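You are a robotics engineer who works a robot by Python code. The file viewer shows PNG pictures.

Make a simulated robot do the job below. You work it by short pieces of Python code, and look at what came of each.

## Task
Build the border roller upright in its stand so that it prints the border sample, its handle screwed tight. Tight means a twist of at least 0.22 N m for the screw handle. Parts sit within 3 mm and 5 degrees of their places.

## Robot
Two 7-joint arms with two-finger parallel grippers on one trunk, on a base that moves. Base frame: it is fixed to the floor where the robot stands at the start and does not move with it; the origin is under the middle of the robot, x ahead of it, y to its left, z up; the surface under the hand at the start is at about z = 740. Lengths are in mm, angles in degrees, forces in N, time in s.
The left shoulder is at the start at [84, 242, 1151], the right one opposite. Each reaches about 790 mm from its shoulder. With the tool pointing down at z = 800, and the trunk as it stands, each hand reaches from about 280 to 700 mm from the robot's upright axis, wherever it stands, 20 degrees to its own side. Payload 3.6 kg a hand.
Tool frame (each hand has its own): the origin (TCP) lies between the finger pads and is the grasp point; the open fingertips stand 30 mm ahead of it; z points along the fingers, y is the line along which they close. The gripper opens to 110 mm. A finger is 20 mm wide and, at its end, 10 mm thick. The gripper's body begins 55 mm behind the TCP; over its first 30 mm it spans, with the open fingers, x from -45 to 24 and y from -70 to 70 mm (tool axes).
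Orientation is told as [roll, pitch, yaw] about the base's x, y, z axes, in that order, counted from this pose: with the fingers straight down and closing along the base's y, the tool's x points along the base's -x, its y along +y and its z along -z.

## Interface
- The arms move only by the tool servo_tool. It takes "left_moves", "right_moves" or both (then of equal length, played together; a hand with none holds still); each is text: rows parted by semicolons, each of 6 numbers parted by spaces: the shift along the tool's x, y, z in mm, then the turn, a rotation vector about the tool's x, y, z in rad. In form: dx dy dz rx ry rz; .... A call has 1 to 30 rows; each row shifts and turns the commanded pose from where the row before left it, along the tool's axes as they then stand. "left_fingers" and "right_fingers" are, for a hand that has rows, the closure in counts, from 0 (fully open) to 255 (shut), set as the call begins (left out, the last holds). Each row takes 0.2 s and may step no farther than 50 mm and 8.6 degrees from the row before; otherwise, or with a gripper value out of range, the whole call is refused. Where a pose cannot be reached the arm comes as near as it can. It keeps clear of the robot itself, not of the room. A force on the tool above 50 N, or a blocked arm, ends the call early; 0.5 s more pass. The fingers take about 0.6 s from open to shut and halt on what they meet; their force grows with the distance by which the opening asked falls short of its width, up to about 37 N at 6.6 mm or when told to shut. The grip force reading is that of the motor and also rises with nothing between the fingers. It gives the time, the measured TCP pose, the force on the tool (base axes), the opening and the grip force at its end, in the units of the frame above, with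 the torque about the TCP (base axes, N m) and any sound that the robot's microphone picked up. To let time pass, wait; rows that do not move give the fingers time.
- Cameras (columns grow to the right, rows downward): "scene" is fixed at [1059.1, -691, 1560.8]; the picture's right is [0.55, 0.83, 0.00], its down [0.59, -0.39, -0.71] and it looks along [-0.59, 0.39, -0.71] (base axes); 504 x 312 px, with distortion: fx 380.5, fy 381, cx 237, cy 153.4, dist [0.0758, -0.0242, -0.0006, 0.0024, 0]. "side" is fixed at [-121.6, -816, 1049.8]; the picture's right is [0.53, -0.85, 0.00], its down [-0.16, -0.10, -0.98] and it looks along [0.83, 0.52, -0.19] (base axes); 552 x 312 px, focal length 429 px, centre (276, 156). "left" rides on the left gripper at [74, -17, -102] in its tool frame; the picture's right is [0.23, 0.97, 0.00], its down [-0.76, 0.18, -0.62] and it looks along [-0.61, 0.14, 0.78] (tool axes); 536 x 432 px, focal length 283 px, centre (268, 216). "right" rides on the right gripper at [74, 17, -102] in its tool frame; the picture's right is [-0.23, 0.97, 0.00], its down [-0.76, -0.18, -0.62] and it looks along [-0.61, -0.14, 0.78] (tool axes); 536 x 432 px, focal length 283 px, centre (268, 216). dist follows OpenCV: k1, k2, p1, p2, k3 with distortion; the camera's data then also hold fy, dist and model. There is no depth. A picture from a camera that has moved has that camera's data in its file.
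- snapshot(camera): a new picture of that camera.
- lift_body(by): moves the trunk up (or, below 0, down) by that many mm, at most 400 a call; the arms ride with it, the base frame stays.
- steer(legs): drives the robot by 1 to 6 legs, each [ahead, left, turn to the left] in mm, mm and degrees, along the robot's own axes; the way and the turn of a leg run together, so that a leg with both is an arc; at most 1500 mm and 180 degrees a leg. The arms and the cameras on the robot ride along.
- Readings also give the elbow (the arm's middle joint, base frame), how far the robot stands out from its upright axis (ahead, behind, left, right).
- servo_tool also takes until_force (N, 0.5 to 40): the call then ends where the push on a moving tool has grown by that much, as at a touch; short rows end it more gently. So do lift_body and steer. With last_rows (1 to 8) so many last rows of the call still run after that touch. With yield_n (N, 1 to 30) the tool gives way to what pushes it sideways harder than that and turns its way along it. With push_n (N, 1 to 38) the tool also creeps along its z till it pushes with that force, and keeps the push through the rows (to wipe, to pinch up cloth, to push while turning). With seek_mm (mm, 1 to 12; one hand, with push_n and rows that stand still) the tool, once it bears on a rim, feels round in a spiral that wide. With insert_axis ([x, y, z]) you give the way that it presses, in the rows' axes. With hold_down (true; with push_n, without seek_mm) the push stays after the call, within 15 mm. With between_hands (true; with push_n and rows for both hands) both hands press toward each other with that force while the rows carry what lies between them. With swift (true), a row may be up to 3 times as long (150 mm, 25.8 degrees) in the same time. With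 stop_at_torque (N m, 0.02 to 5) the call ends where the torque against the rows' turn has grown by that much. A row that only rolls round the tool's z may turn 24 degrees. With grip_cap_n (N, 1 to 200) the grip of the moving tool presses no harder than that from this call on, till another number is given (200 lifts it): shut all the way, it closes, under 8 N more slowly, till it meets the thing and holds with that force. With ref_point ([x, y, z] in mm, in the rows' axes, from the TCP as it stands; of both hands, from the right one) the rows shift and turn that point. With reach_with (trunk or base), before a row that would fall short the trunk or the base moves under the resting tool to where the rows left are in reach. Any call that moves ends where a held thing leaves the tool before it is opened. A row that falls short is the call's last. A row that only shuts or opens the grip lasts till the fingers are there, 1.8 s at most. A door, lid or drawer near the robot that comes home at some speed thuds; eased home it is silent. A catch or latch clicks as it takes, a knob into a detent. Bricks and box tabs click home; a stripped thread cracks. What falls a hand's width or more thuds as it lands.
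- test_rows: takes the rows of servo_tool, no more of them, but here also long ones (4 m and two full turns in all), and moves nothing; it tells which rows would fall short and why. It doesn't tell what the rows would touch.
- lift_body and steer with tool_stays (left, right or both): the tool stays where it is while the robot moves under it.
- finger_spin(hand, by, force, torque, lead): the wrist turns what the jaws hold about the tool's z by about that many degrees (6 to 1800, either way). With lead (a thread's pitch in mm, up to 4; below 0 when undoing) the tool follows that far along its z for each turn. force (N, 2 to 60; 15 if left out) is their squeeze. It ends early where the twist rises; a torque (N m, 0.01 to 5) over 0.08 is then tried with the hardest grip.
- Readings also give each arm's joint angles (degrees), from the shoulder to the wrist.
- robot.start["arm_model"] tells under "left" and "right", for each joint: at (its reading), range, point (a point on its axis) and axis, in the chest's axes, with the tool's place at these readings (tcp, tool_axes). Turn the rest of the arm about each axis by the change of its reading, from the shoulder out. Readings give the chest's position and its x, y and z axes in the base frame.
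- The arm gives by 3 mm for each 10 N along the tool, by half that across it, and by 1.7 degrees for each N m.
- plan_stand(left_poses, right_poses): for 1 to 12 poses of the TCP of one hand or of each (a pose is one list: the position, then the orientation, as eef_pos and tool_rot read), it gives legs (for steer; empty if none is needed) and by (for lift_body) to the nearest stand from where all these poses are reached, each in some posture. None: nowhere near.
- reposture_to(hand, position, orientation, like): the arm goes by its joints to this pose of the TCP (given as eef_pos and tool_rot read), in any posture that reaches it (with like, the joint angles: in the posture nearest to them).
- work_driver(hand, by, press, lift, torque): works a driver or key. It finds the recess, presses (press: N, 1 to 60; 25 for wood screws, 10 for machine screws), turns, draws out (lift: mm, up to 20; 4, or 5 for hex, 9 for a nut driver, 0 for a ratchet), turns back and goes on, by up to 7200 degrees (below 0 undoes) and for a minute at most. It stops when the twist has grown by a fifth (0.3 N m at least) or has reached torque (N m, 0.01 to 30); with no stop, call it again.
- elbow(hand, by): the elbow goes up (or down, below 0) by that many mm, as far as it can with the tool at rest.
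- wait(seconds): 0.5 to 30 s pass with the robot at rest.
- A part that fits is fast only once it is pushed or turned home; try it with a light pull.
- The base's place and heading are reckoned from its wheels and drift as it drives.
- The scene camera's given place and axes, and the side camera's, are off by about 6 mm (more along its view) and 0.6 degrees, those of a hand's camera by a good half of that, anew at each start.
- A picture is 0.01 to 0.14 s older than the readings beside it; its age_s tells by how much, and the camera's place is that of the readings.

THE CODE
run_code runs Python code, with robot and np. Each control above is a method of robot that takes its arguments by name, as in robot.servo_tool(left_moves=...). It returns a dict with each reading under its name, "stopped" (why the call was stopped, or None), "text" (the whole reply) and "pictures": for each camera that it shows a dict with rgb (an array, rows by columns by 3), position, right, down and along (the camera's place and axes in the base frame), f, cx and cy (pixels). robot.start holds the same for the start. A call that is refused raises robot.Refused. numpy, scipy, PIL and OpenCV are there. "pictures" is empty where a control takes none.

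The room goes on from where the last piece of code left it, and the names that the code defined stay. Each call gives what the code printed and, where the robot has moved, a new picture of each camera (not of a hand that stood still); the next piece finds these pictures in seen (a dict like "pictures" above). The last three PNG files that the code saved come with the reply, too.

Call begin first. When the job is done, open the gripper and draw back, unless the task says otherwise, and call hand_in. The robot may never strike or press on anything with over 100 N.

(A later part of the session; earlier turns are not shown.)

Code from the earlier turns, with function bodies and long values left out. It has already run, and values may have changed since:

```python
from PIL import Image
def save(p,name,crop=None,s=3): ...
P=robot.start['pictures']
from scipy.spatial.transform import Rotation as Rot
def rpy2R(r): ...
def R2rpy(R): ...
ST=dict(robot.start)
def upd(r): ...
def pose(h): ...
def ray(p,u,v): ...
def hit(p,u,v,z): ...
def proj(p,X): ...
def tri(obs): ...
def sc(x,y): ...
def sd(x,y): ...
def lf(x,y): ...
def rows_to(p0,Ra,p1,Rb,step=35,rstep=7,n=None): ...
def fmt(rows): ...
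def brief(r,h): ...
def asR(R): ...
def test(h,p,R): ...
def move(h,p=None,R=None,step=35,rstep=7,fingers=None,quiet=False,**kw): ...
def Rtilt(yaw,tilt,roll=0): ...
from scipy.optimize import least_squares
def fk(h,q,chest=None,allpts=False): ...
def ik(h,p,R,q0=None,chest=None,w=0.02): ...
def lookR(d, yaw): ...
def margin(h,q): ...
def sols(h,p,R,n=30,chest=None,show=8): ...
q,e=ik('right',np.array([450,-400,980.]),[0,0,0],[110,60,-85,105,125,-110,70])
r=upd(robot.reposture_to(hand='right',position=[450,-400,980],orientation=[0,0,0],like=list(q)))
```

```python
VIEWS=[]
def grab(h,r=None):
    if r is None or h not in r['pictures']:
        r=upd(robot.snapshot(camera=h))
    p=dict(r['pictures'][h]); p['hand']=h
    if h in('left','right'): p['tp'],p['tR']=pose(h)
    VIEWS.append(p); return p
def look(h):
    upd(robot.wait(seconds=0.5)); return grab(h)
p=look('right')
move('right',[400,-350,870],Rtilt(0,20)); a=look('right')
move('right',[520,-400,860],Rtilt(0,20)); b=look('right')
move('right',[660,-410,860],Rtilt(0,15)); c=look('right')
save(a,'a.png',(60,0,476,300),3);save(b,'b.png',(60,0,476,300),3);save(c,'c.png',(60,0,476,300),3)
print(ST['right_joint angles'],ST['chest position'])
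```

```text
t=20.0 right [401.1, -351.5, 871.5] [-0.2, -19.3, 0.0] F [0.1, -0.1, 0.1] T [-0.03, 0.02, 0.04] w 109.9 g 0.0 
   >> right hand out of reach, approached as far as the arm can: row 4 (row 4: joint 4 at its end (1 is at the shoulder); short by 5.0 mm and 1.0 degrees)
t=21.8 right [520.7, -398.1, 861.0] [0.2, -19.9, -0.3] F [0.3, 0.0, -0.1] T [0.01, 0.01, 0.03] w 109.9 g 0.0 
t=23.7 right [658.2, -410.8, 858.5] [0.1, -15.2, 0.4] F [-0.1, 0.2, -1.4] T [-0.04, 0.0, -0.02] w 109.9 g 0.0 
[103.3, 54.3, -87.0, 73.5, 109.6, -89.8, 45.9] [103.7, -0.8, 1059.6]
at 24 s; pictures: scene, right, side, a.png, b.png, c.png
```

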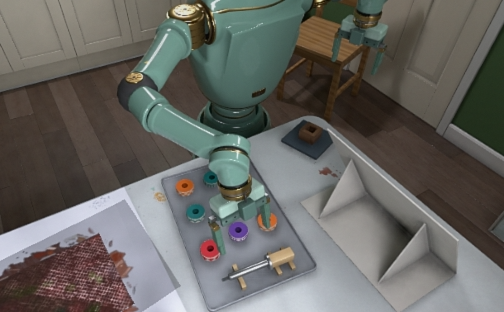

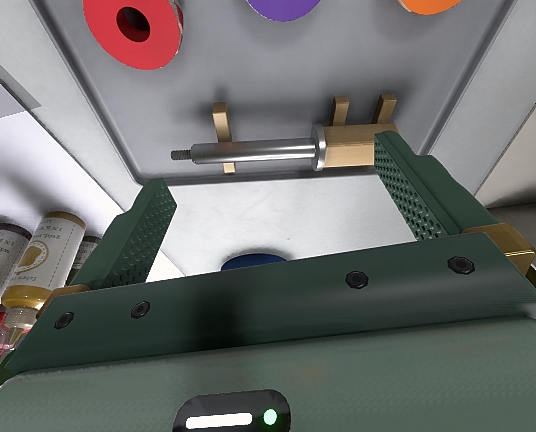

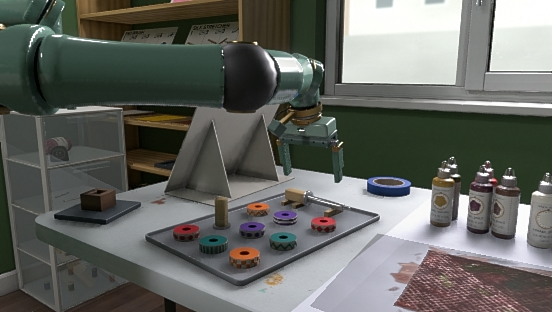

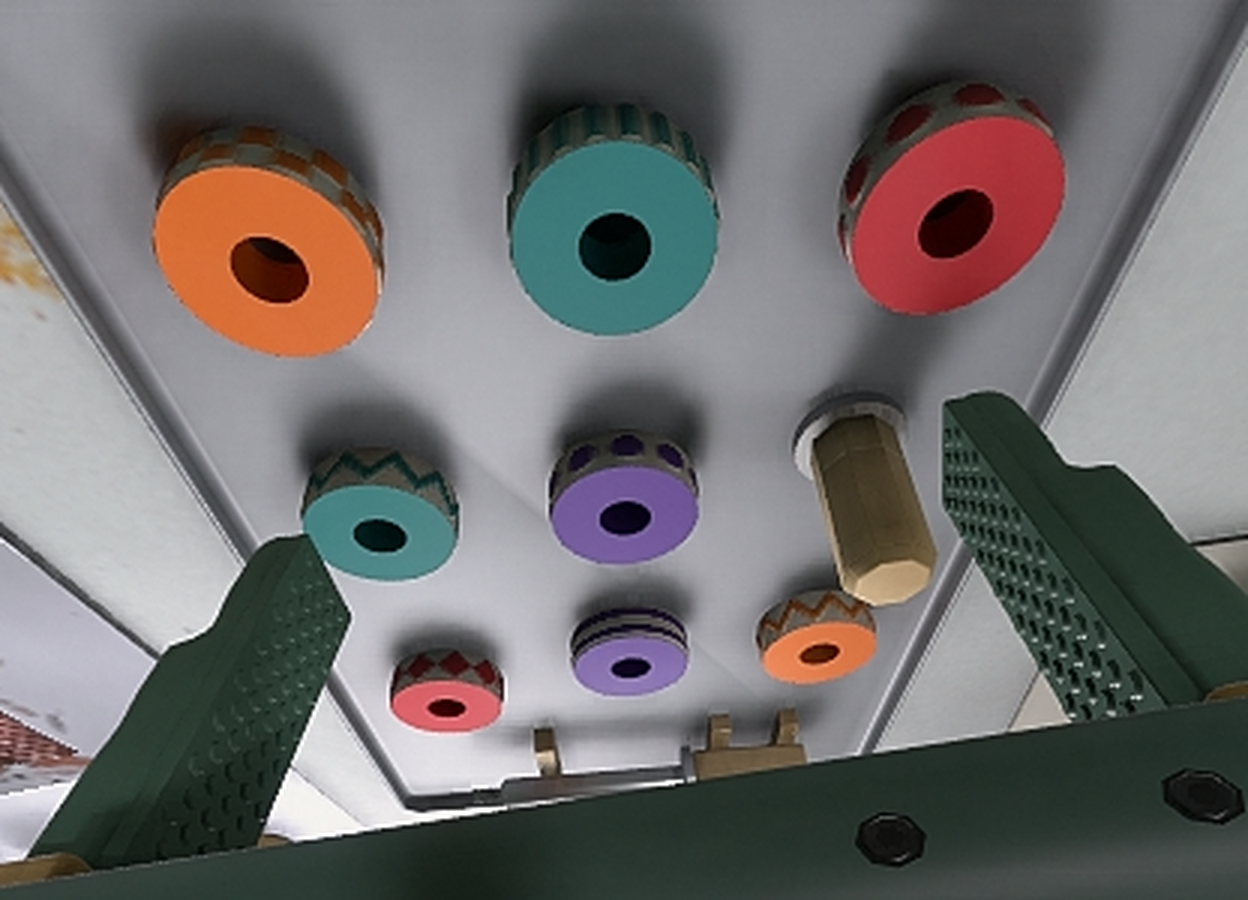

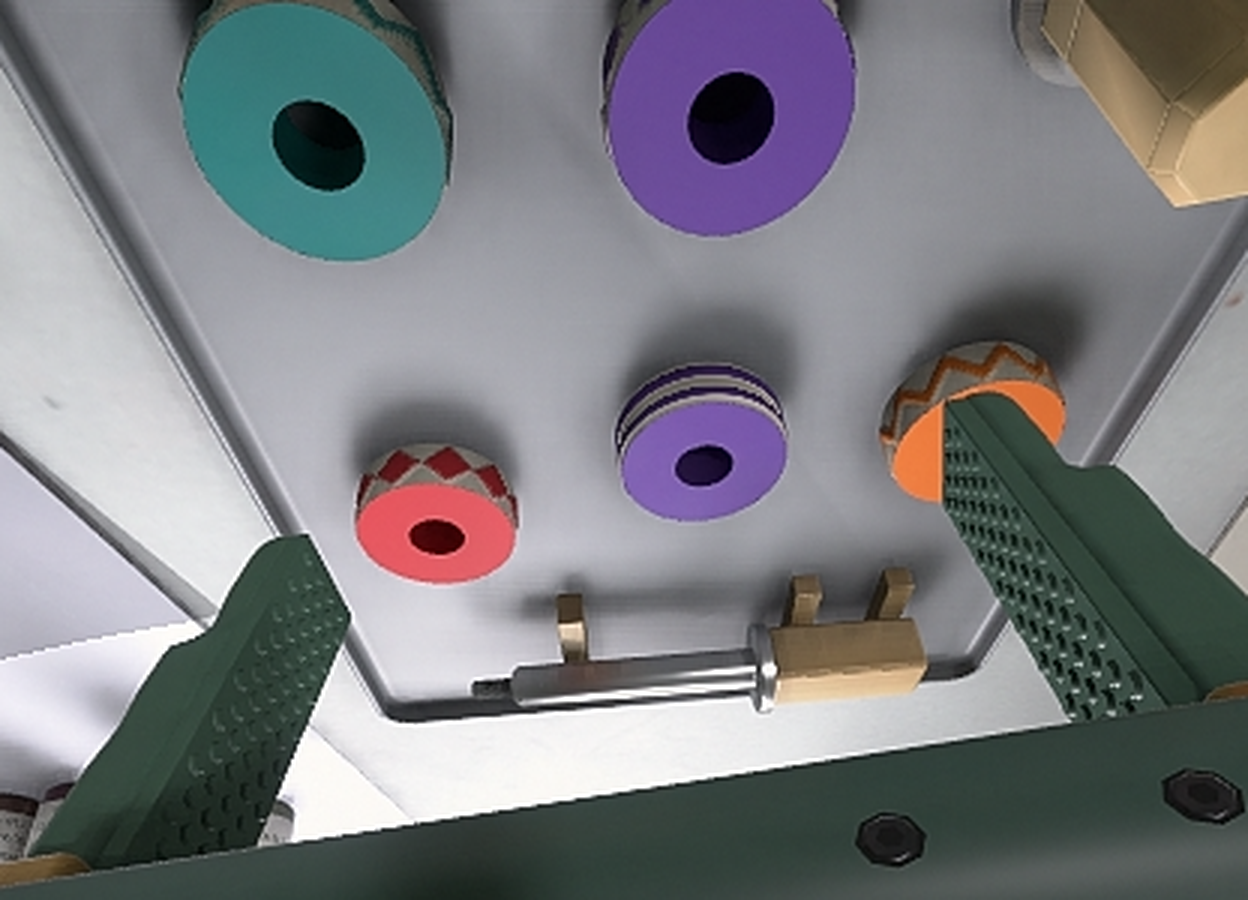

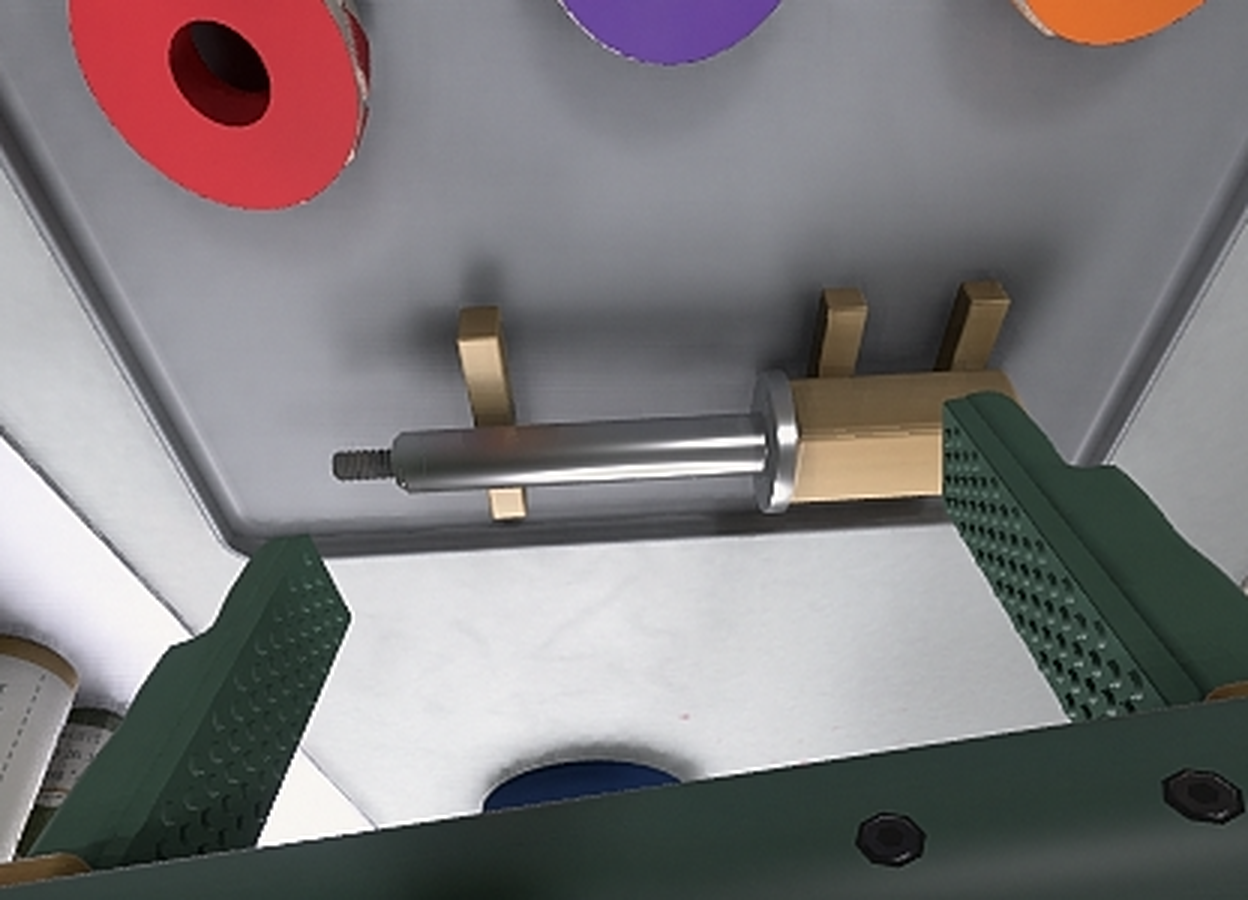

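```python
move('right',[680,-420,880],Rtilt(0,0)); a=look('right')
move('right',[620,-400,900],Rtilt(-60,0)); b=look('right'); print(ST['right_joint angles'])
move('right',[520,-400,900],Rtilt(-40,0)); look('right'); print(ST['right_joint angles'])
move('right',[520,-400,900],Rtilt(50,0)); look('right'); print(ST['right_joint angles'])
move('right',[540,-420,900],Rtilt(100,0)); look('right'); print(ST['right_joint angles'])
move('right',[660,-430,880],Rtilt(95,0)); c=look('right'); print(ST['right_joint angles'])
save(a,'a.png',(60,0,476,300),3);save(b,'b.png',(60,0,476,300),3);save(c,'c.png',(60,0,476,300),3)
```

```text
t=25.2 right [680.8, -420.6, 880.4] [0.2, 0.6, -0.1] F [-0.3, -0.4, 0.0] T [-0.02, 0.02, 0.01] w 109.9 g 0.2 
t=28.5 right [620.7, -401.3, 901.4] [0.2, -0.1, -60.1] F [0.3, 0.1, 0.1] T [0.0, -0.01, 0.01] w 109.9 g 0.0 
[118.2, 51.0, -102.1, 70.9, 132.5, -108.5, 113.9]
t=30.1 right [519.3, -397.5, 900.3] [-0.1, -0.2, -40.0] F [-0.3, -1.5, -0.8] T [0.02, -0.02, -0.03] w 109.9 g 0.1 
[120.5, 68.9, -100.5, 100.6, 131.8, -111.9, 108.0]
t=33.7 right [520.1, -400.9, 900.0] [-0.3, -0.3, 49.9] F [0.8, -0.4, 0.2] T [0.01, -0.03, 0.0] w 109.9 g 0.1 
[111.5, 69.7, -88.9, 100.5, 131.5, -116.5, 20.0]
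t=36.3 right [542.0, -419.3, 900.2] [0.2, -0.3, 100.4] F [0.8, -0.4, 0.7] T [0.01, 0.01, -0.03] w 109.9 g 0.0 
[106.0, 67.0, -82.3, 92.7, 131.4, -120.2, -33.5]
t=38.0 right [658.5, -430.0, 880.0] [0.1, 0.0, 95.2] F [-0.4, 0.1, -0.6] T [0.02, -0.01, 0.0] w 109.9 g 0.0 
[103.8, 43.2, -78.8, 50.3, 122.0, -117.7, -48.8]
at 38 s; pictures: scene, right, side, a.png, b.png, c.png
```

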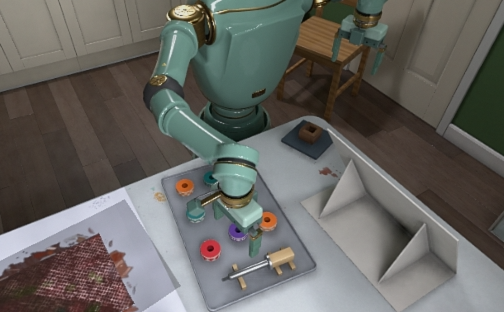

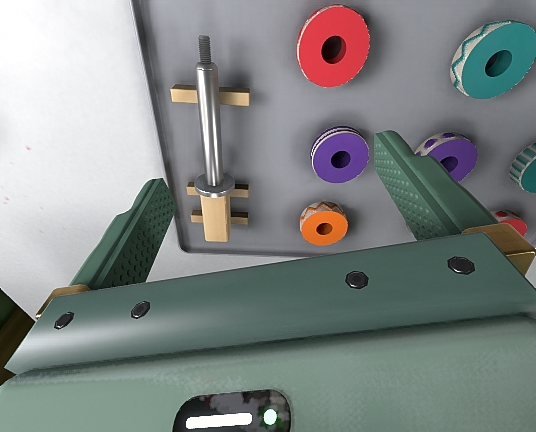

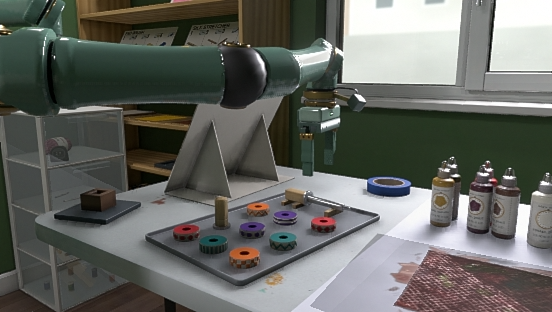

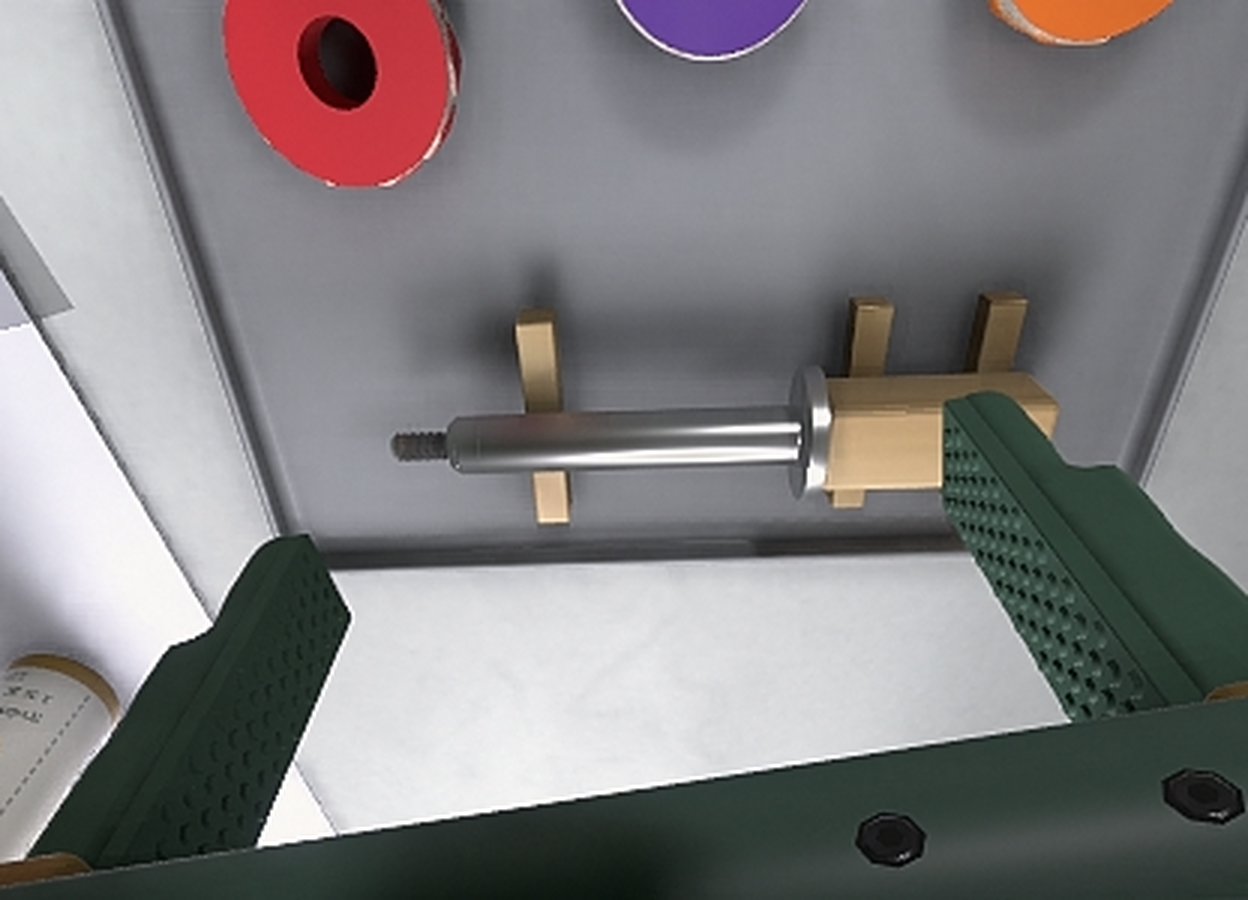

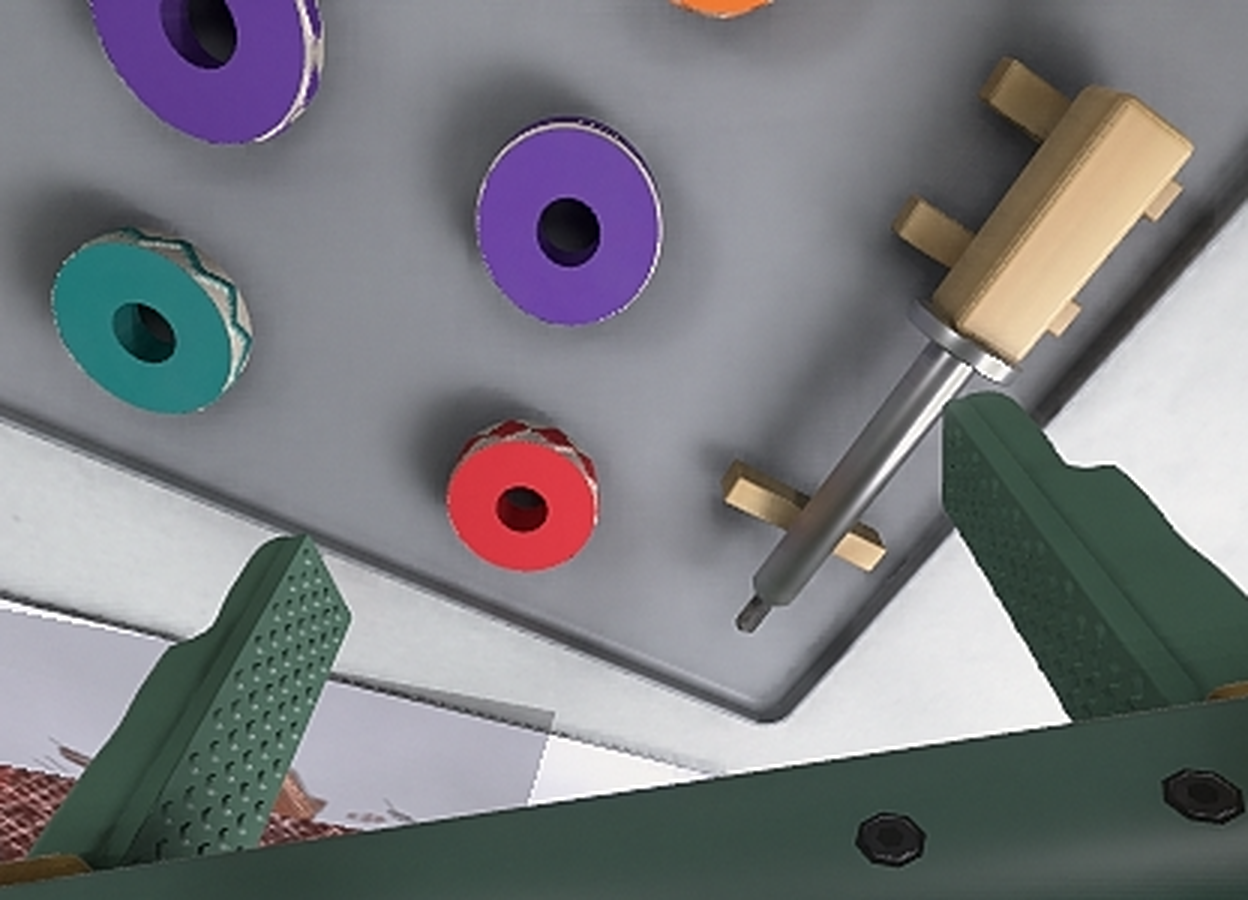

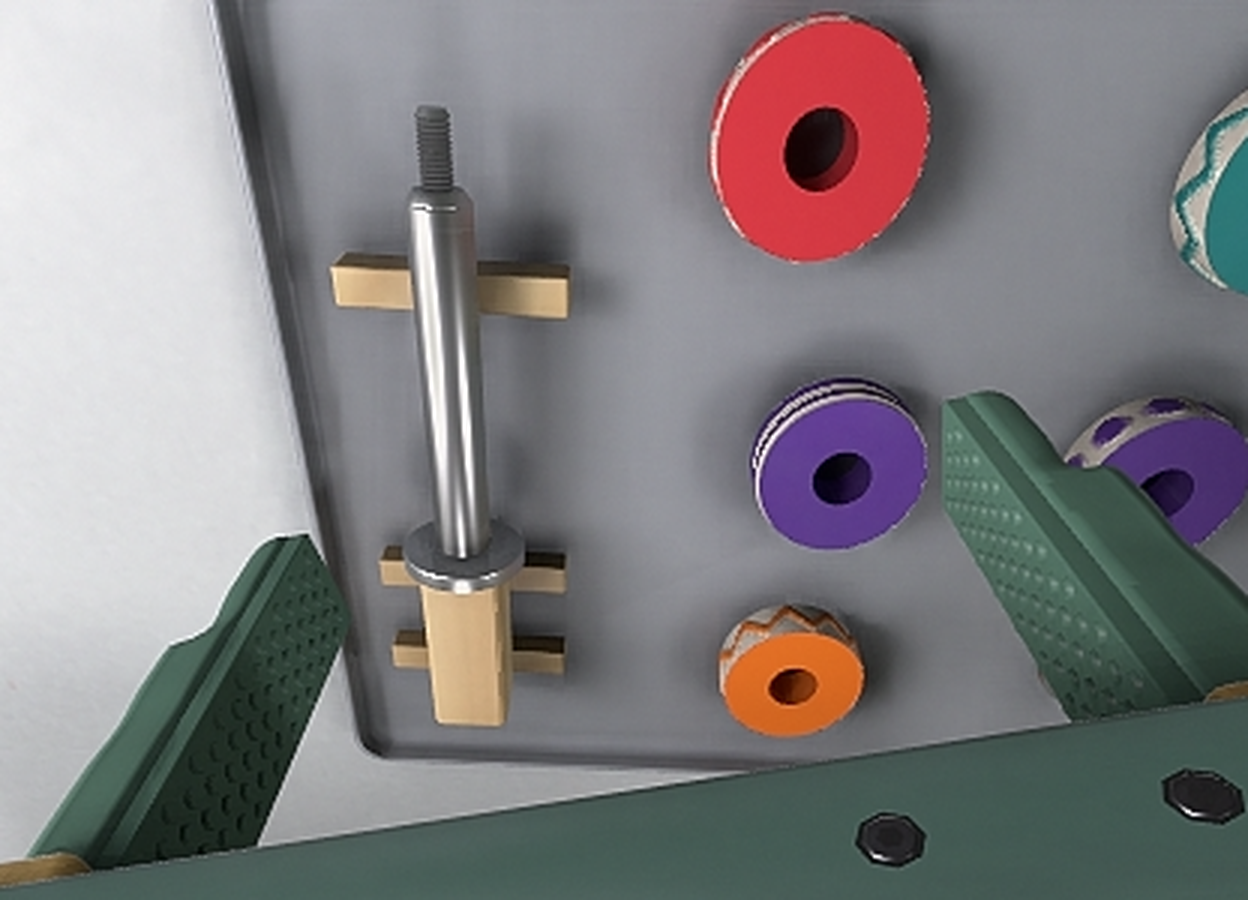

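```python
from scipy.ndimage import map_coordinates
DISC={'red1':[433.5,-273.2],'teal1':[420.2,-349],'orange1':[405,-427.6],'purple1':[511.8,-368.7],'teal2':[498.9,-445.6],'purple2':[606.7,-386.6],'orange2':[624.1,-305.3],'red2':[616.8,-468.9]}
CAL={'right':np.zeros(6),'left':np.zeros(6),'scene':np.zeros(6),'side':np.zeros(6)}
def cam(p,c=None):
    c=CAL[p['hand']] if c is None else c
    B=np.stack([p['right'],p['down'],p['along']],1); U,_,Vt=np.linalg.svd(B);B=U@Vt
    B2=B@Rot.from_rotvec(np.radians(c[3:6])).as_matrix()
    q=dict(p);q['position']=np.array(p['position'])+B@c[:3];q['right'],q['down'],q['along']=B2.T
    return q
def samp(im,uv):
    uv=np.atleast_2d(uv)
    return np.stack([map_coordinates(im[...,k].astype(float),[uv[:,1]-0.5,uv[:,0]-0.5],order=1,mode='nearest') for k in range(3)],1)
def rays(p,uv):
    uv=np.atleast_2d(uv)
    if 'dist' in p: return np.array([ray(p,*x)[1] for x in uv])
    d=p['along']+np.outer((uv[:,0]-p['cx'])/p['f'],p['right'])+np.outer((uv[:,1]-p['cy'])/p['f'],p['down'])
    return d
def hits(p,uv,z):
    d=rays(p,uv);o=p['position'];return o+d*((z-o[2])/d[:,2])[:,None]
def hole_edge(p,c,z,rface=14,rin=1,E=None):
    im=p['rgb'];H,W=im.shape[:2]
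    E=np.eye(3)[:2] if E is None else E
    C=np.array([c[0],c[1],z])
    th=np.linspace(0,2*np.pi,36,endpoint=False);dirs=np.outer(np.cos(th),E[0])+np.outer(np.sin(th),E[1])
    uv=proj(p,C+rface*dirs)
    if ((C-p['position'])@p['along'])<0 or (uv[:,0]<2).any() or (uv[:,0]>W-2).any() or (uv[:,1]<2).any() or (uv[:,1]>H-2).any(): return None
    cols=samp(im,uv);col=np.median(cols,0)
    if col.max()-col.min()<45 or (np.linalg.norm(cols-col,axis=1)<35).mean()<0.75: return None
    out=[];rs=np.linspace(rface,rin,80)
    for d,c0 in zip(dirs,cols):
        if np.linalg.norm(c0-col)>35: continue
        uv=proj(p,C+rs[:,None]*d);s=samp(im,uv).sum(1)
        g=s[0]-s
        i=np.argmax(g>0.22*s[0])
        if i==0: continue
        px=np.linalg.norm(uv[1]-uv[0]);j=min(len(s)-1,i+int(2/px));k=max(0,i-int(3/px))
        thr=(s[k]+s[j])/2
        i=k+np.argmax(s[k:j+1]<thr)
        if i<=k: continue
        f=(s[i-1]-thr)/(s[i-1]-s[i]);out.append(uv[i-1]+f*(uv[i]-uv[i-1]))
    return np.array(out) if len(out)>20 else None
def fitc(xy):
    A=np.c_[2*xy,np.ones(len(xy))];s=np.linalg.lstsq(A,(xy**2).sum(1),rcond=None)[0]
    return s[:2],np.sqrt(s[2]+s[:2]@s[:2])
ZD=756.
def detect(p,c,z):
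    q=cam(p);e=None
    for it in range(3):
        e=hole_edge(q,c,z)
        if e is None: return None
        c,r=fitc(hits(q,e,z)[:,:2])
    return e,c,r
OBS=[]
for i,p in enumerate(VIEWS):
    for k,c in DISC.items():
        d=detect(p,c,ZD)
        if d: OBS.append((i,k,d[0])); print(i,k,d[1],round(d[2],2),len(d[0]))
```

```text
0 red1 [ 431.13 -267.45] 8.38 36
0 teal1 [ 415.57 -346.34] 8.36 36
0 orange1 [ 400.02 -425.2 ] 8.36 36
0 purple1 [ 509.23 -364.86] 8.31 36
0 teal2 [ 493.6  -443.68] 8.32 36
0 purple2 [ 602.94 -383.4 ] 8.22 36
0 orange2 [ 618.42 -304.58] 8.22 36
0 red2 [ 609.07 -468.63] 8.2 36
1 red1 [ 431.87 -267.29] 8.43 36
1 teal1 [ 416.16 -346.45] 8.43 36
1 orange1 [ 400.51 -425.32] 8.42 36
1 purple1 [ 509.88 -364.78] 8.28 36
1 teal2 [ 494.09 -443.61] 8.27 36
1 purple2 [ 603.7  -383.14] 8.07 36
1 orange2 [ 619.71 -304.08] 8.18 36
1 red2 [ 609.49 -468.27] 8.06 36
2 purple1 [ 509.76 -364.72] 8.5 36
2 teal2 [ 494.1  -444.01] 8.49 36
2 purple2 [ 603.91 -383.31] 8.38 36
2 red2 [ 610.08 -468.93] 8.36 36
5 teal2 [ 491.65 -443.82] 8.48 36
5 purple2 [ 601.43 -383.37] 8.48 36
6 orange1 [ 397.81 -425.04] 8.44 36
6 purple1 [ 507.14 -364.69] 8.43 36
6 teal2 [ 491.54 -443.54] 8.4 36
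6 purple2 [ 600.83 -383.19] 8.38 36
6 orange2 [ 616.49 -304.3 ] 8.39 36
7 red1 [ 431.45 -266.35] 8.41 36
7 teal1 [ 415.84 -345.3 ] 8.46 36
7 purple1 [ 509.64 -363.83] 8.39 36
7 teal2 [ 494.03 -442.82] 8.45 36
7 purple2 [ 603.48 -382.38] 8.36 36
7 orange2 [ 619.08 -303.46] 8.25 36
7 red2 [ 609.64 -467.78] 8.35 36
8 purple1 [ 507.95 -362.45] 8.39 36
8 teal2 [ 492.34 -441.52] 8.46 36
8 purple2 [ 601.87 -380.99] 8.38 36
8 orange2 [ 617.35 -302.02] 8.26 36
at 38 s; pictures: none, as the robot has not moved
```

```python
names=list(DISC)
def ba(OBS,verbose=True):
    def f(x):
        c=x[:6];z=x[6];r=x[7];res=[]
        for i,k,e in OBS:
            q=cam(VIEWS[i],c);C=x[8+2*names.index(k):10+2*names.index(k)]
            h=hits(q,e,z)[:,:2];cc,rr=fitc(h)
            dist=np.linalg.norm(q['position']-[*C,z])
            res+=list((cc-C)/(0.1+dist*0.0007))+[(rr-r)/0.3]
        return np.r_[res,c[:3]/3,c[3:]/0.4]
    x0=np.r_[CAL['right'],ZD,8.4,np.concatenate([DISC[k] for k in names])]
    s=least_squares(f,x0);cov=np.linalg.inv(s.jac.T@s.jac)
    print(s.x[:8],np.sqrt(np.diag(cov))[:8],'rms',np.sqrt(np.mean(s.fun**2)))
    return s.x
for it in range(2):
    x=ba(OBS);CAL['right']=x[:6];ZD=x[6]
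    for j,k in enumerate(names): DISC[k]=x[8+2*j:10+2*j]
    OBS=[]
    for i,p in enumerate(VIEWS):
        for k,c in DISC.items():
            d=detect(p,c,ZD)
            if d:
                OBS.append((i,k,d[0]))
                if it: print(i,k,d[1]-c,round(d[2],2))
print(DISC,ZD)
```

```text
[  1.4    1.22  -3.25   0.05  -0.07  -0.07 758.77   8.36] [0.31 0.47 0.49 0.05 0.06 0.06 0.36 0.05] rms 0.8942259693805968
[  1.15   0.34  -2.49  -0.02   0.01  -0.25 758.6    8.35] [0.28 0.38 0.38 0.04 0.05 0.05 0.33 0.04] rms 1.1149356626907363
0 red1 [0.31 0.  ] 8.35
0 teal1 [ 0.15 -0.03] 8.34
0 orange1 [ 0.69 -0.21] 8.36
0 purple1 [ 0.49 -0.15] 8.3
0 teal2 [ 0.56 -0.06] 8.31
0 purple2 [ 0.38 -0.26] 8.21
0 orange2 [ 0.31 -0.57] 8.2
0 red2 [ 0.42 -0.07] 8.2
1 red1 [-0.05  0.34] 8.37
1 teal1 [-0.22  0.32] 8.39
1 orange1 [0.32 0.27] 8.4
1 purple1 [-0.08  0.34] 8.24
1 teal2 [0.02 0.52] 8.25
1 purple2 [-0.32  0.35] 8.04
1 orange2 [-0.16  0.05] 8.13
1 red2 [-0.37  0.68] 8.05
2 purple1 [ 0.1  -0.08] 8.45
2 teal2 [ 0.17 -0.2 ] 8.46
2 purple2 [ 0.06 -0.27] 8.33
2 red2 [ 0.2  -0.24] 8.34
5 teal2 [ 0.12 -0.29] 8.48
5 purple2 [ 0.57 -0.19] 8.46
5 red2 [ 0.47 -0.42] 8.41
6 orange1 [-0.54  0.32] 8.44
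6 purple1 [-0.53  0.47] 8.41
6 teal2 [-0.49  0.51] 8.4
6 purple2 [-0.78  0.43] 8.36
6 orange2 [-0.64  0.15] 8.36
6 red2 [-0.77  0.68] 8.33
7 red1 [ 0.4  -0.39] 8.37
7 teal1 [ 0.17 -0.38] 8.43
7 purple1 [ 0.56 -0.4 ] 8.37
7 teal2 [ 0.6  -0.41] 8.43
7 purple2 [ 0.63 -0.46] 8.35
7 orange2 [ 0.76 -0.67] 8.23
7 red2 [ 0.64 -0.42] 8.35
8 red1 [-0.73 -0.11] 8.41
8 orange1 [-0.44 -0.54] 8.45
8 purple1 [-0.42 -0.23] 8.37
8 teal2 [-0.39 -0.35] 8.44
8 purple2 [-0.33 -0.23] 8.37
8 orange2 [-0.21 -0.25] 8.26
8 red2 [-0.27 -0.28] 8.43
9 teal2 [-0.57  0.46] 8.52
9 purple2 [-0.2   0.62] 8.44
9 orange2 [0.13 1.02] 8.4
9 red2 [-0.25  0.3 ] 8.5
{'red1': array([ 429.26, -266.97]), 'teal1': array([ 414.19, -345.67]), 'orange1': array([ 398.41, -424.31]), 'purple1': array([ 507.42, -363.73]), 'teal2': array([ 492.09, -442.6 ]), 'purple2': array([ 601.19, -381.81]), 'orange2': array([ 616.29, -302.79]), 'red2': array([ 607.72, -467.13])} 758.6028814721552
at 38 s; pictures: none, as the robot has not moved
```

```python
def v3(i,x,y): return (cam(VIEWS[i]),60+x/3,y/3)
tip,e=tri([v3(3,337,465),v3(4,395,446),v3(5,746,625),v3(9,432,112)]);print(tip,e)
sh,e=tri([v3(3,402,462),v3(4,453,445),v3(5,768,594),v3(9,438,198)]);print(sh,e)
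fl,e=tri([v3(3,767,442),v3(4,802,433),v3(5,957,347),v3(9,464,548)]);print(fl,e)
c1,e=tri([v3(5,1193,148),v3(9,436,724)]);print('end top far corner',c1,e)
c2,e=tri([v3(5,1131,98),v3(9,502,726),v3(4,1057,408)]);print('end top near corner',c2,e)
ax=(tip-fl)/np.linalg.norm(tip-fl);print(ax,np.linalg.norm(tip-fl),np.linalg.norm(sh-fl),(c1-fl)@ax,(c2-fl)@ax)
from PIL import ImageDraw
def overlay(p,curves,name,crop=None,s=4,col=(0,255,0)):
    q=cam(p) if 'hand' in p else p
    im=p['rgb'];crop=crop or (0,0,im.shape[1],im.shape[0]);crop=[int(c) for c in crop]
    I=Image.fromarray(im).crop(crop);I=I.resize((I.width*s,I.height*s),Image.BICUBIC);d=ImageDraw.Draw(I)
    for c in curves:
        uv=(np.atleast_2d(proj(q,np.array(c)))-crop[:2])*s
        if len(uv)==1: x,y=uv[0];d.line([x-5,y,x+5,y],fill=col);d.line([x,y-5,x,y+5],fill=col)
        else: d.line([tuple(x) for x in uv],fill=col)
    if name: I.save(name)
    return I
def circ(c,r,n=(0,0,1)):
    n=np.array(n,float);n/=np.linalg.norm(n);a=np.cross(n,[1,0,0] if abs(n[0])<.9 else [0,1,0]);a/=np.linalg.norm(a);b=np.cross(n,a)
    t=np.linspace(0,2*np.pi,49);return np.array(c)+r*(np.outer(np.cos(t),a)+np.outer(np.sin(t),b))
def box(c,ex,ey,ez,x,y,z):
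    pt=lambda i,j,k:np.array(c)+ex*x[i]+ey*y[j]+ez*z[k];out=[]
    for a in(0,1):
        for b in(0,1): out+=[[pt(0,a,b),pt(1,a,b)],[pt(a,0,b),pt(a,1,b)],[pt(a,b,0),pt(a,b,1)]]
    return out
def axle_model(fl,ax,ex,Ls=100,Lt=114,rs=7.5,rf=17,w=11,h=11,Lg=58):
    ey=np.cross(ax,ex)
    return [circ(fl,rs,ax),circ(fl+ax*Ls,rs,ax),circ(fl+ax*Ls,4,ax),circ(fl+ax*Lt,4,ax),circ(fl,rf,ax),circ(fl-ax*4,rf,ax)]+box(fl,ex,ey,ax,(-w,w),(-h,h),(-4,-Lg))
ax0=ax*[1,1,0];ax0/=np.linalg.norm(ax0);ex=np.cross(ax0,[0,0,1.])
m=axle_model(fl,ax0,ex,np.linalg.norm(sh-fl),np.linalg.norm(tip-fl),Lg=-(c2-fl)@ax)
overlay(VIEWS[4],m,'a.png',(170,90,430,190),5);overlay(VIEWS[5],m,'b.png',(280,10,480,230),5);overlay(VIEWS[9],m,'c.png',(150,20,280,255),5)
```

```text
[ 693.65 -487.37  763.88] [array([0.3, 0.1]), array([1. , 0.4]), array([-0.9,  0.2]), array([-0.4, -0.5])]
[ 696.02 -470.92  765.51] [array([-0.6,  0.5]), array([1. , 0.1]), array([ 0.1, -0.1]), array([ 0.5, -0.7])]
[ 714.26 -377.2   764.8 ] [array([-0.3, -0.1]), array([0.2, 0.5]), array([ 0.4, -0. ]), array([ 0.6, -0.2])]
end top far corner [ 737.93 -317.37  775.83] [array([0.9, 0.2]), array([ 0.5, -0.3])]
end top near corner [ 716.52 -313.74  775.9 ] [array([-0.8,  0.5]), array([-0. , -0.4]), array([1.2, 0.4])]
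[-0.18 -0.98 -0.01] 112.08824963247044 95.48372926101311 -63.243491937550296 -62.876855516818914
at 38 s; pictures: a.png, b.png, c.png
```

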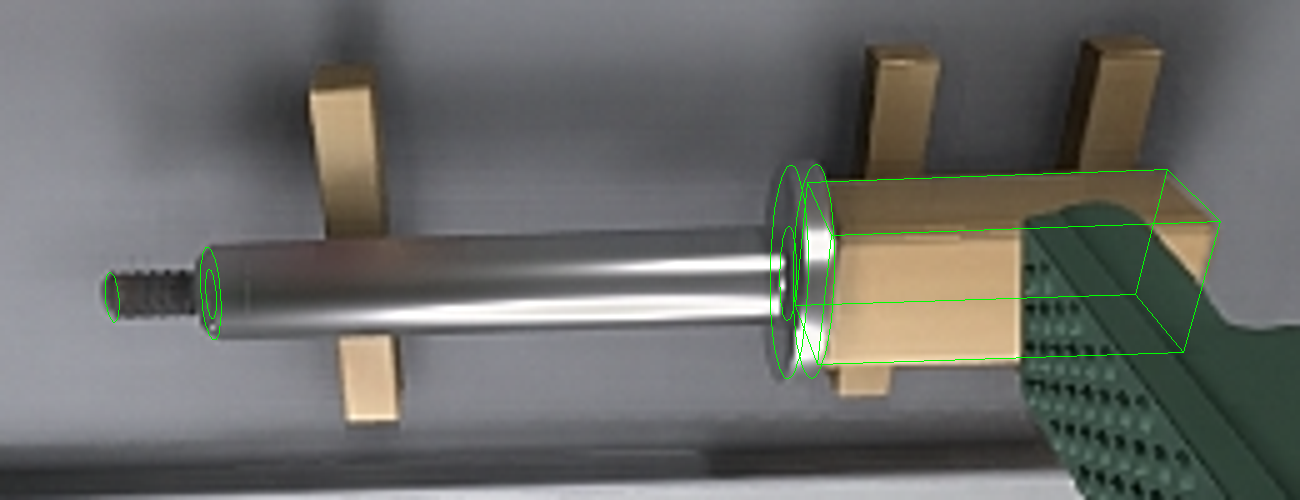

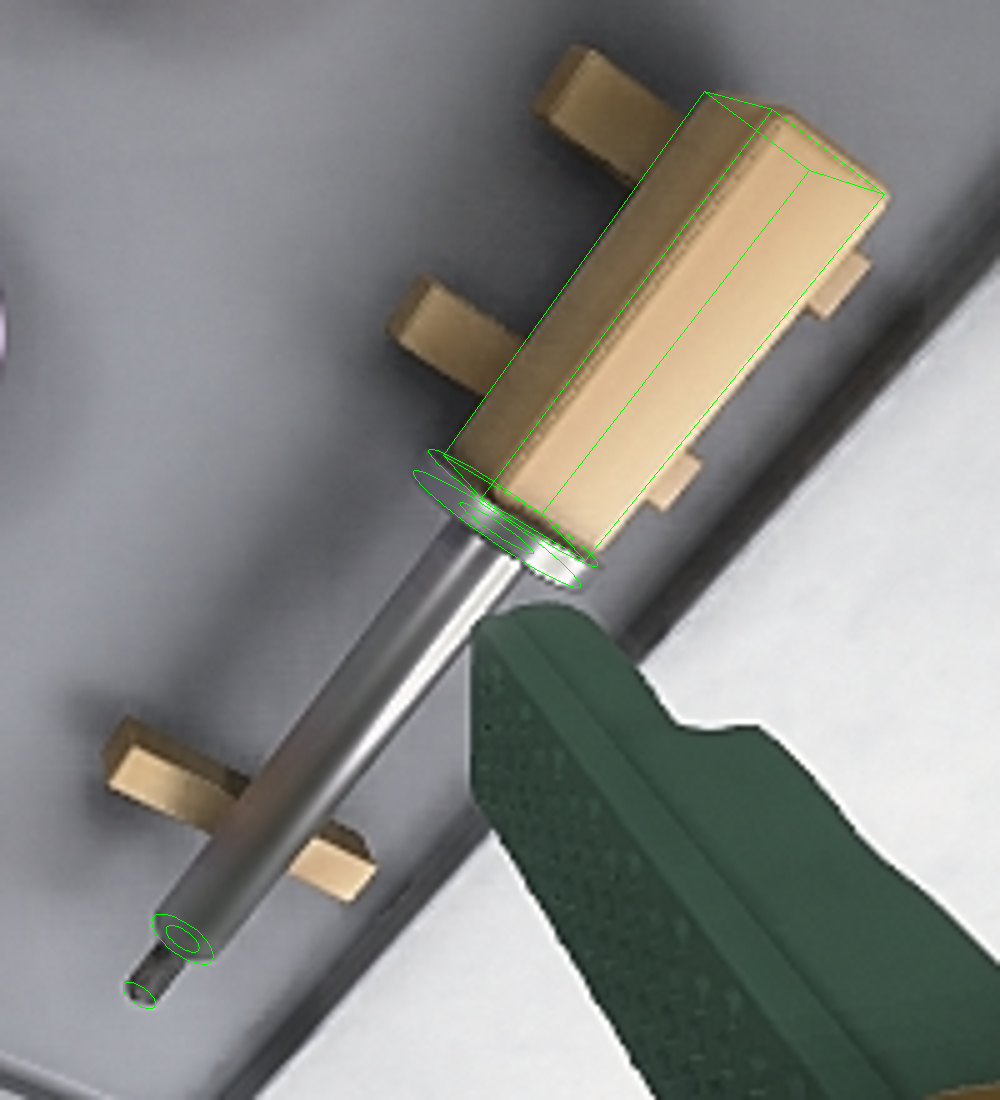

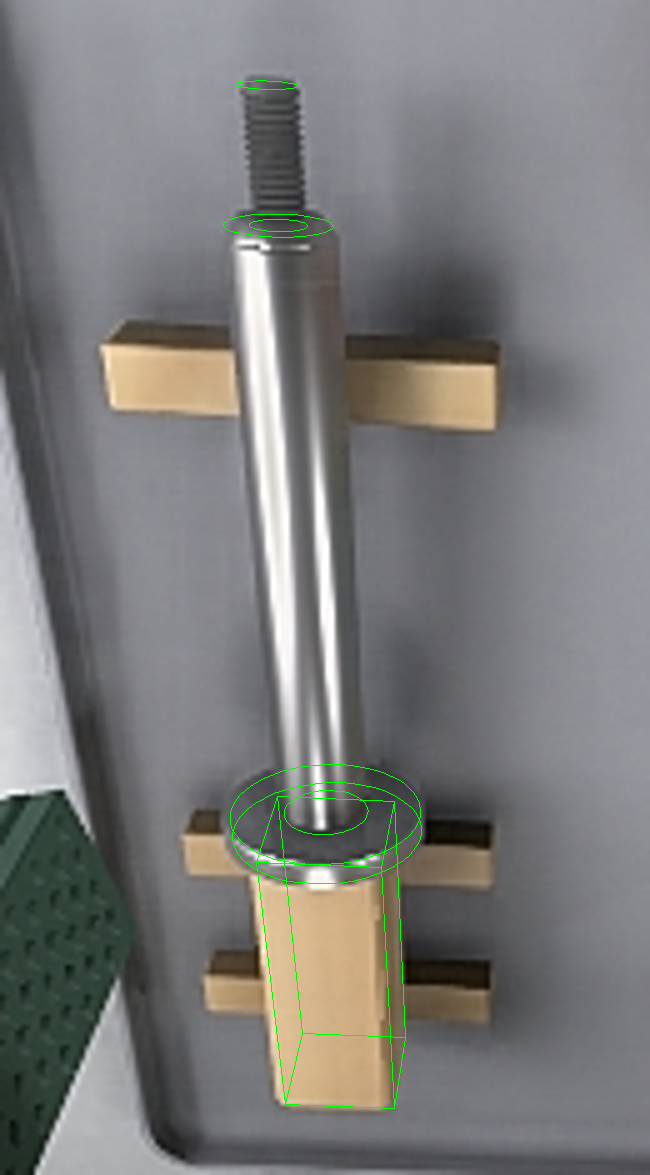

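```python
FL=fl.copy();AX=ax0.copy()
look('left')
move('left',[430,290,1000],[0,0,-70])
move('right',[500,-350,900],Rtilt(70,0)); a=look('right')
move('right',[440,-70,890],Rtilt(70,0)); b=look('right'); print(ST['right_joint angles'])
move('right',[420,-10,890],Rtilt(15,0)); c=look('right'); print(ST['right_joint angles'])
print(len(VIEWS))
save(a,'a.png',(60,0,476,300),3);save(b,'b.png',(60,0,476,300),3);save(c,'c.png',(60,0,476,300),3)
```

```text
t=40.4 left [428.7, 291.6, 1001.6] [0.0, 0.0, -70.1] F [-0.6, 0.2, -0.3] T [-0.01, 0.05, 0.01] w 110.1 g 0.0 
t=42.1 right [497.7, -349.4, 900.0] [-0.4, 0.2, 70.0] F [0.8, -0.9, 0.5] T [0.0, 0.03, -0.02] w 109.9 g 0.0 
t=45.0 right [444.5, -68.4, 889.2] [0.1, 0.3, 69.9] F [-0.9, 0.2, 0.0] T [-0.01, 0.02, 0.05] w 109.9 g 0.0 
[115.1, 26.7, -94.1, 116.4, 129.8, -104.7, 52.3]
t=47.8 right [418.2, -10.5, 890.2] [0.0, -0.5, 14.9] F [-0.1, -0.1, -0.8] T [0.03, 0.02, -0.04] w 109.9 g 0.0 
[126.2, 14.5, -103.9, 114.3, 129.8, -88.6, 106.6]
14
at 48 s; pictures: scene, right, left, side, a.png, b.png, c.png
```

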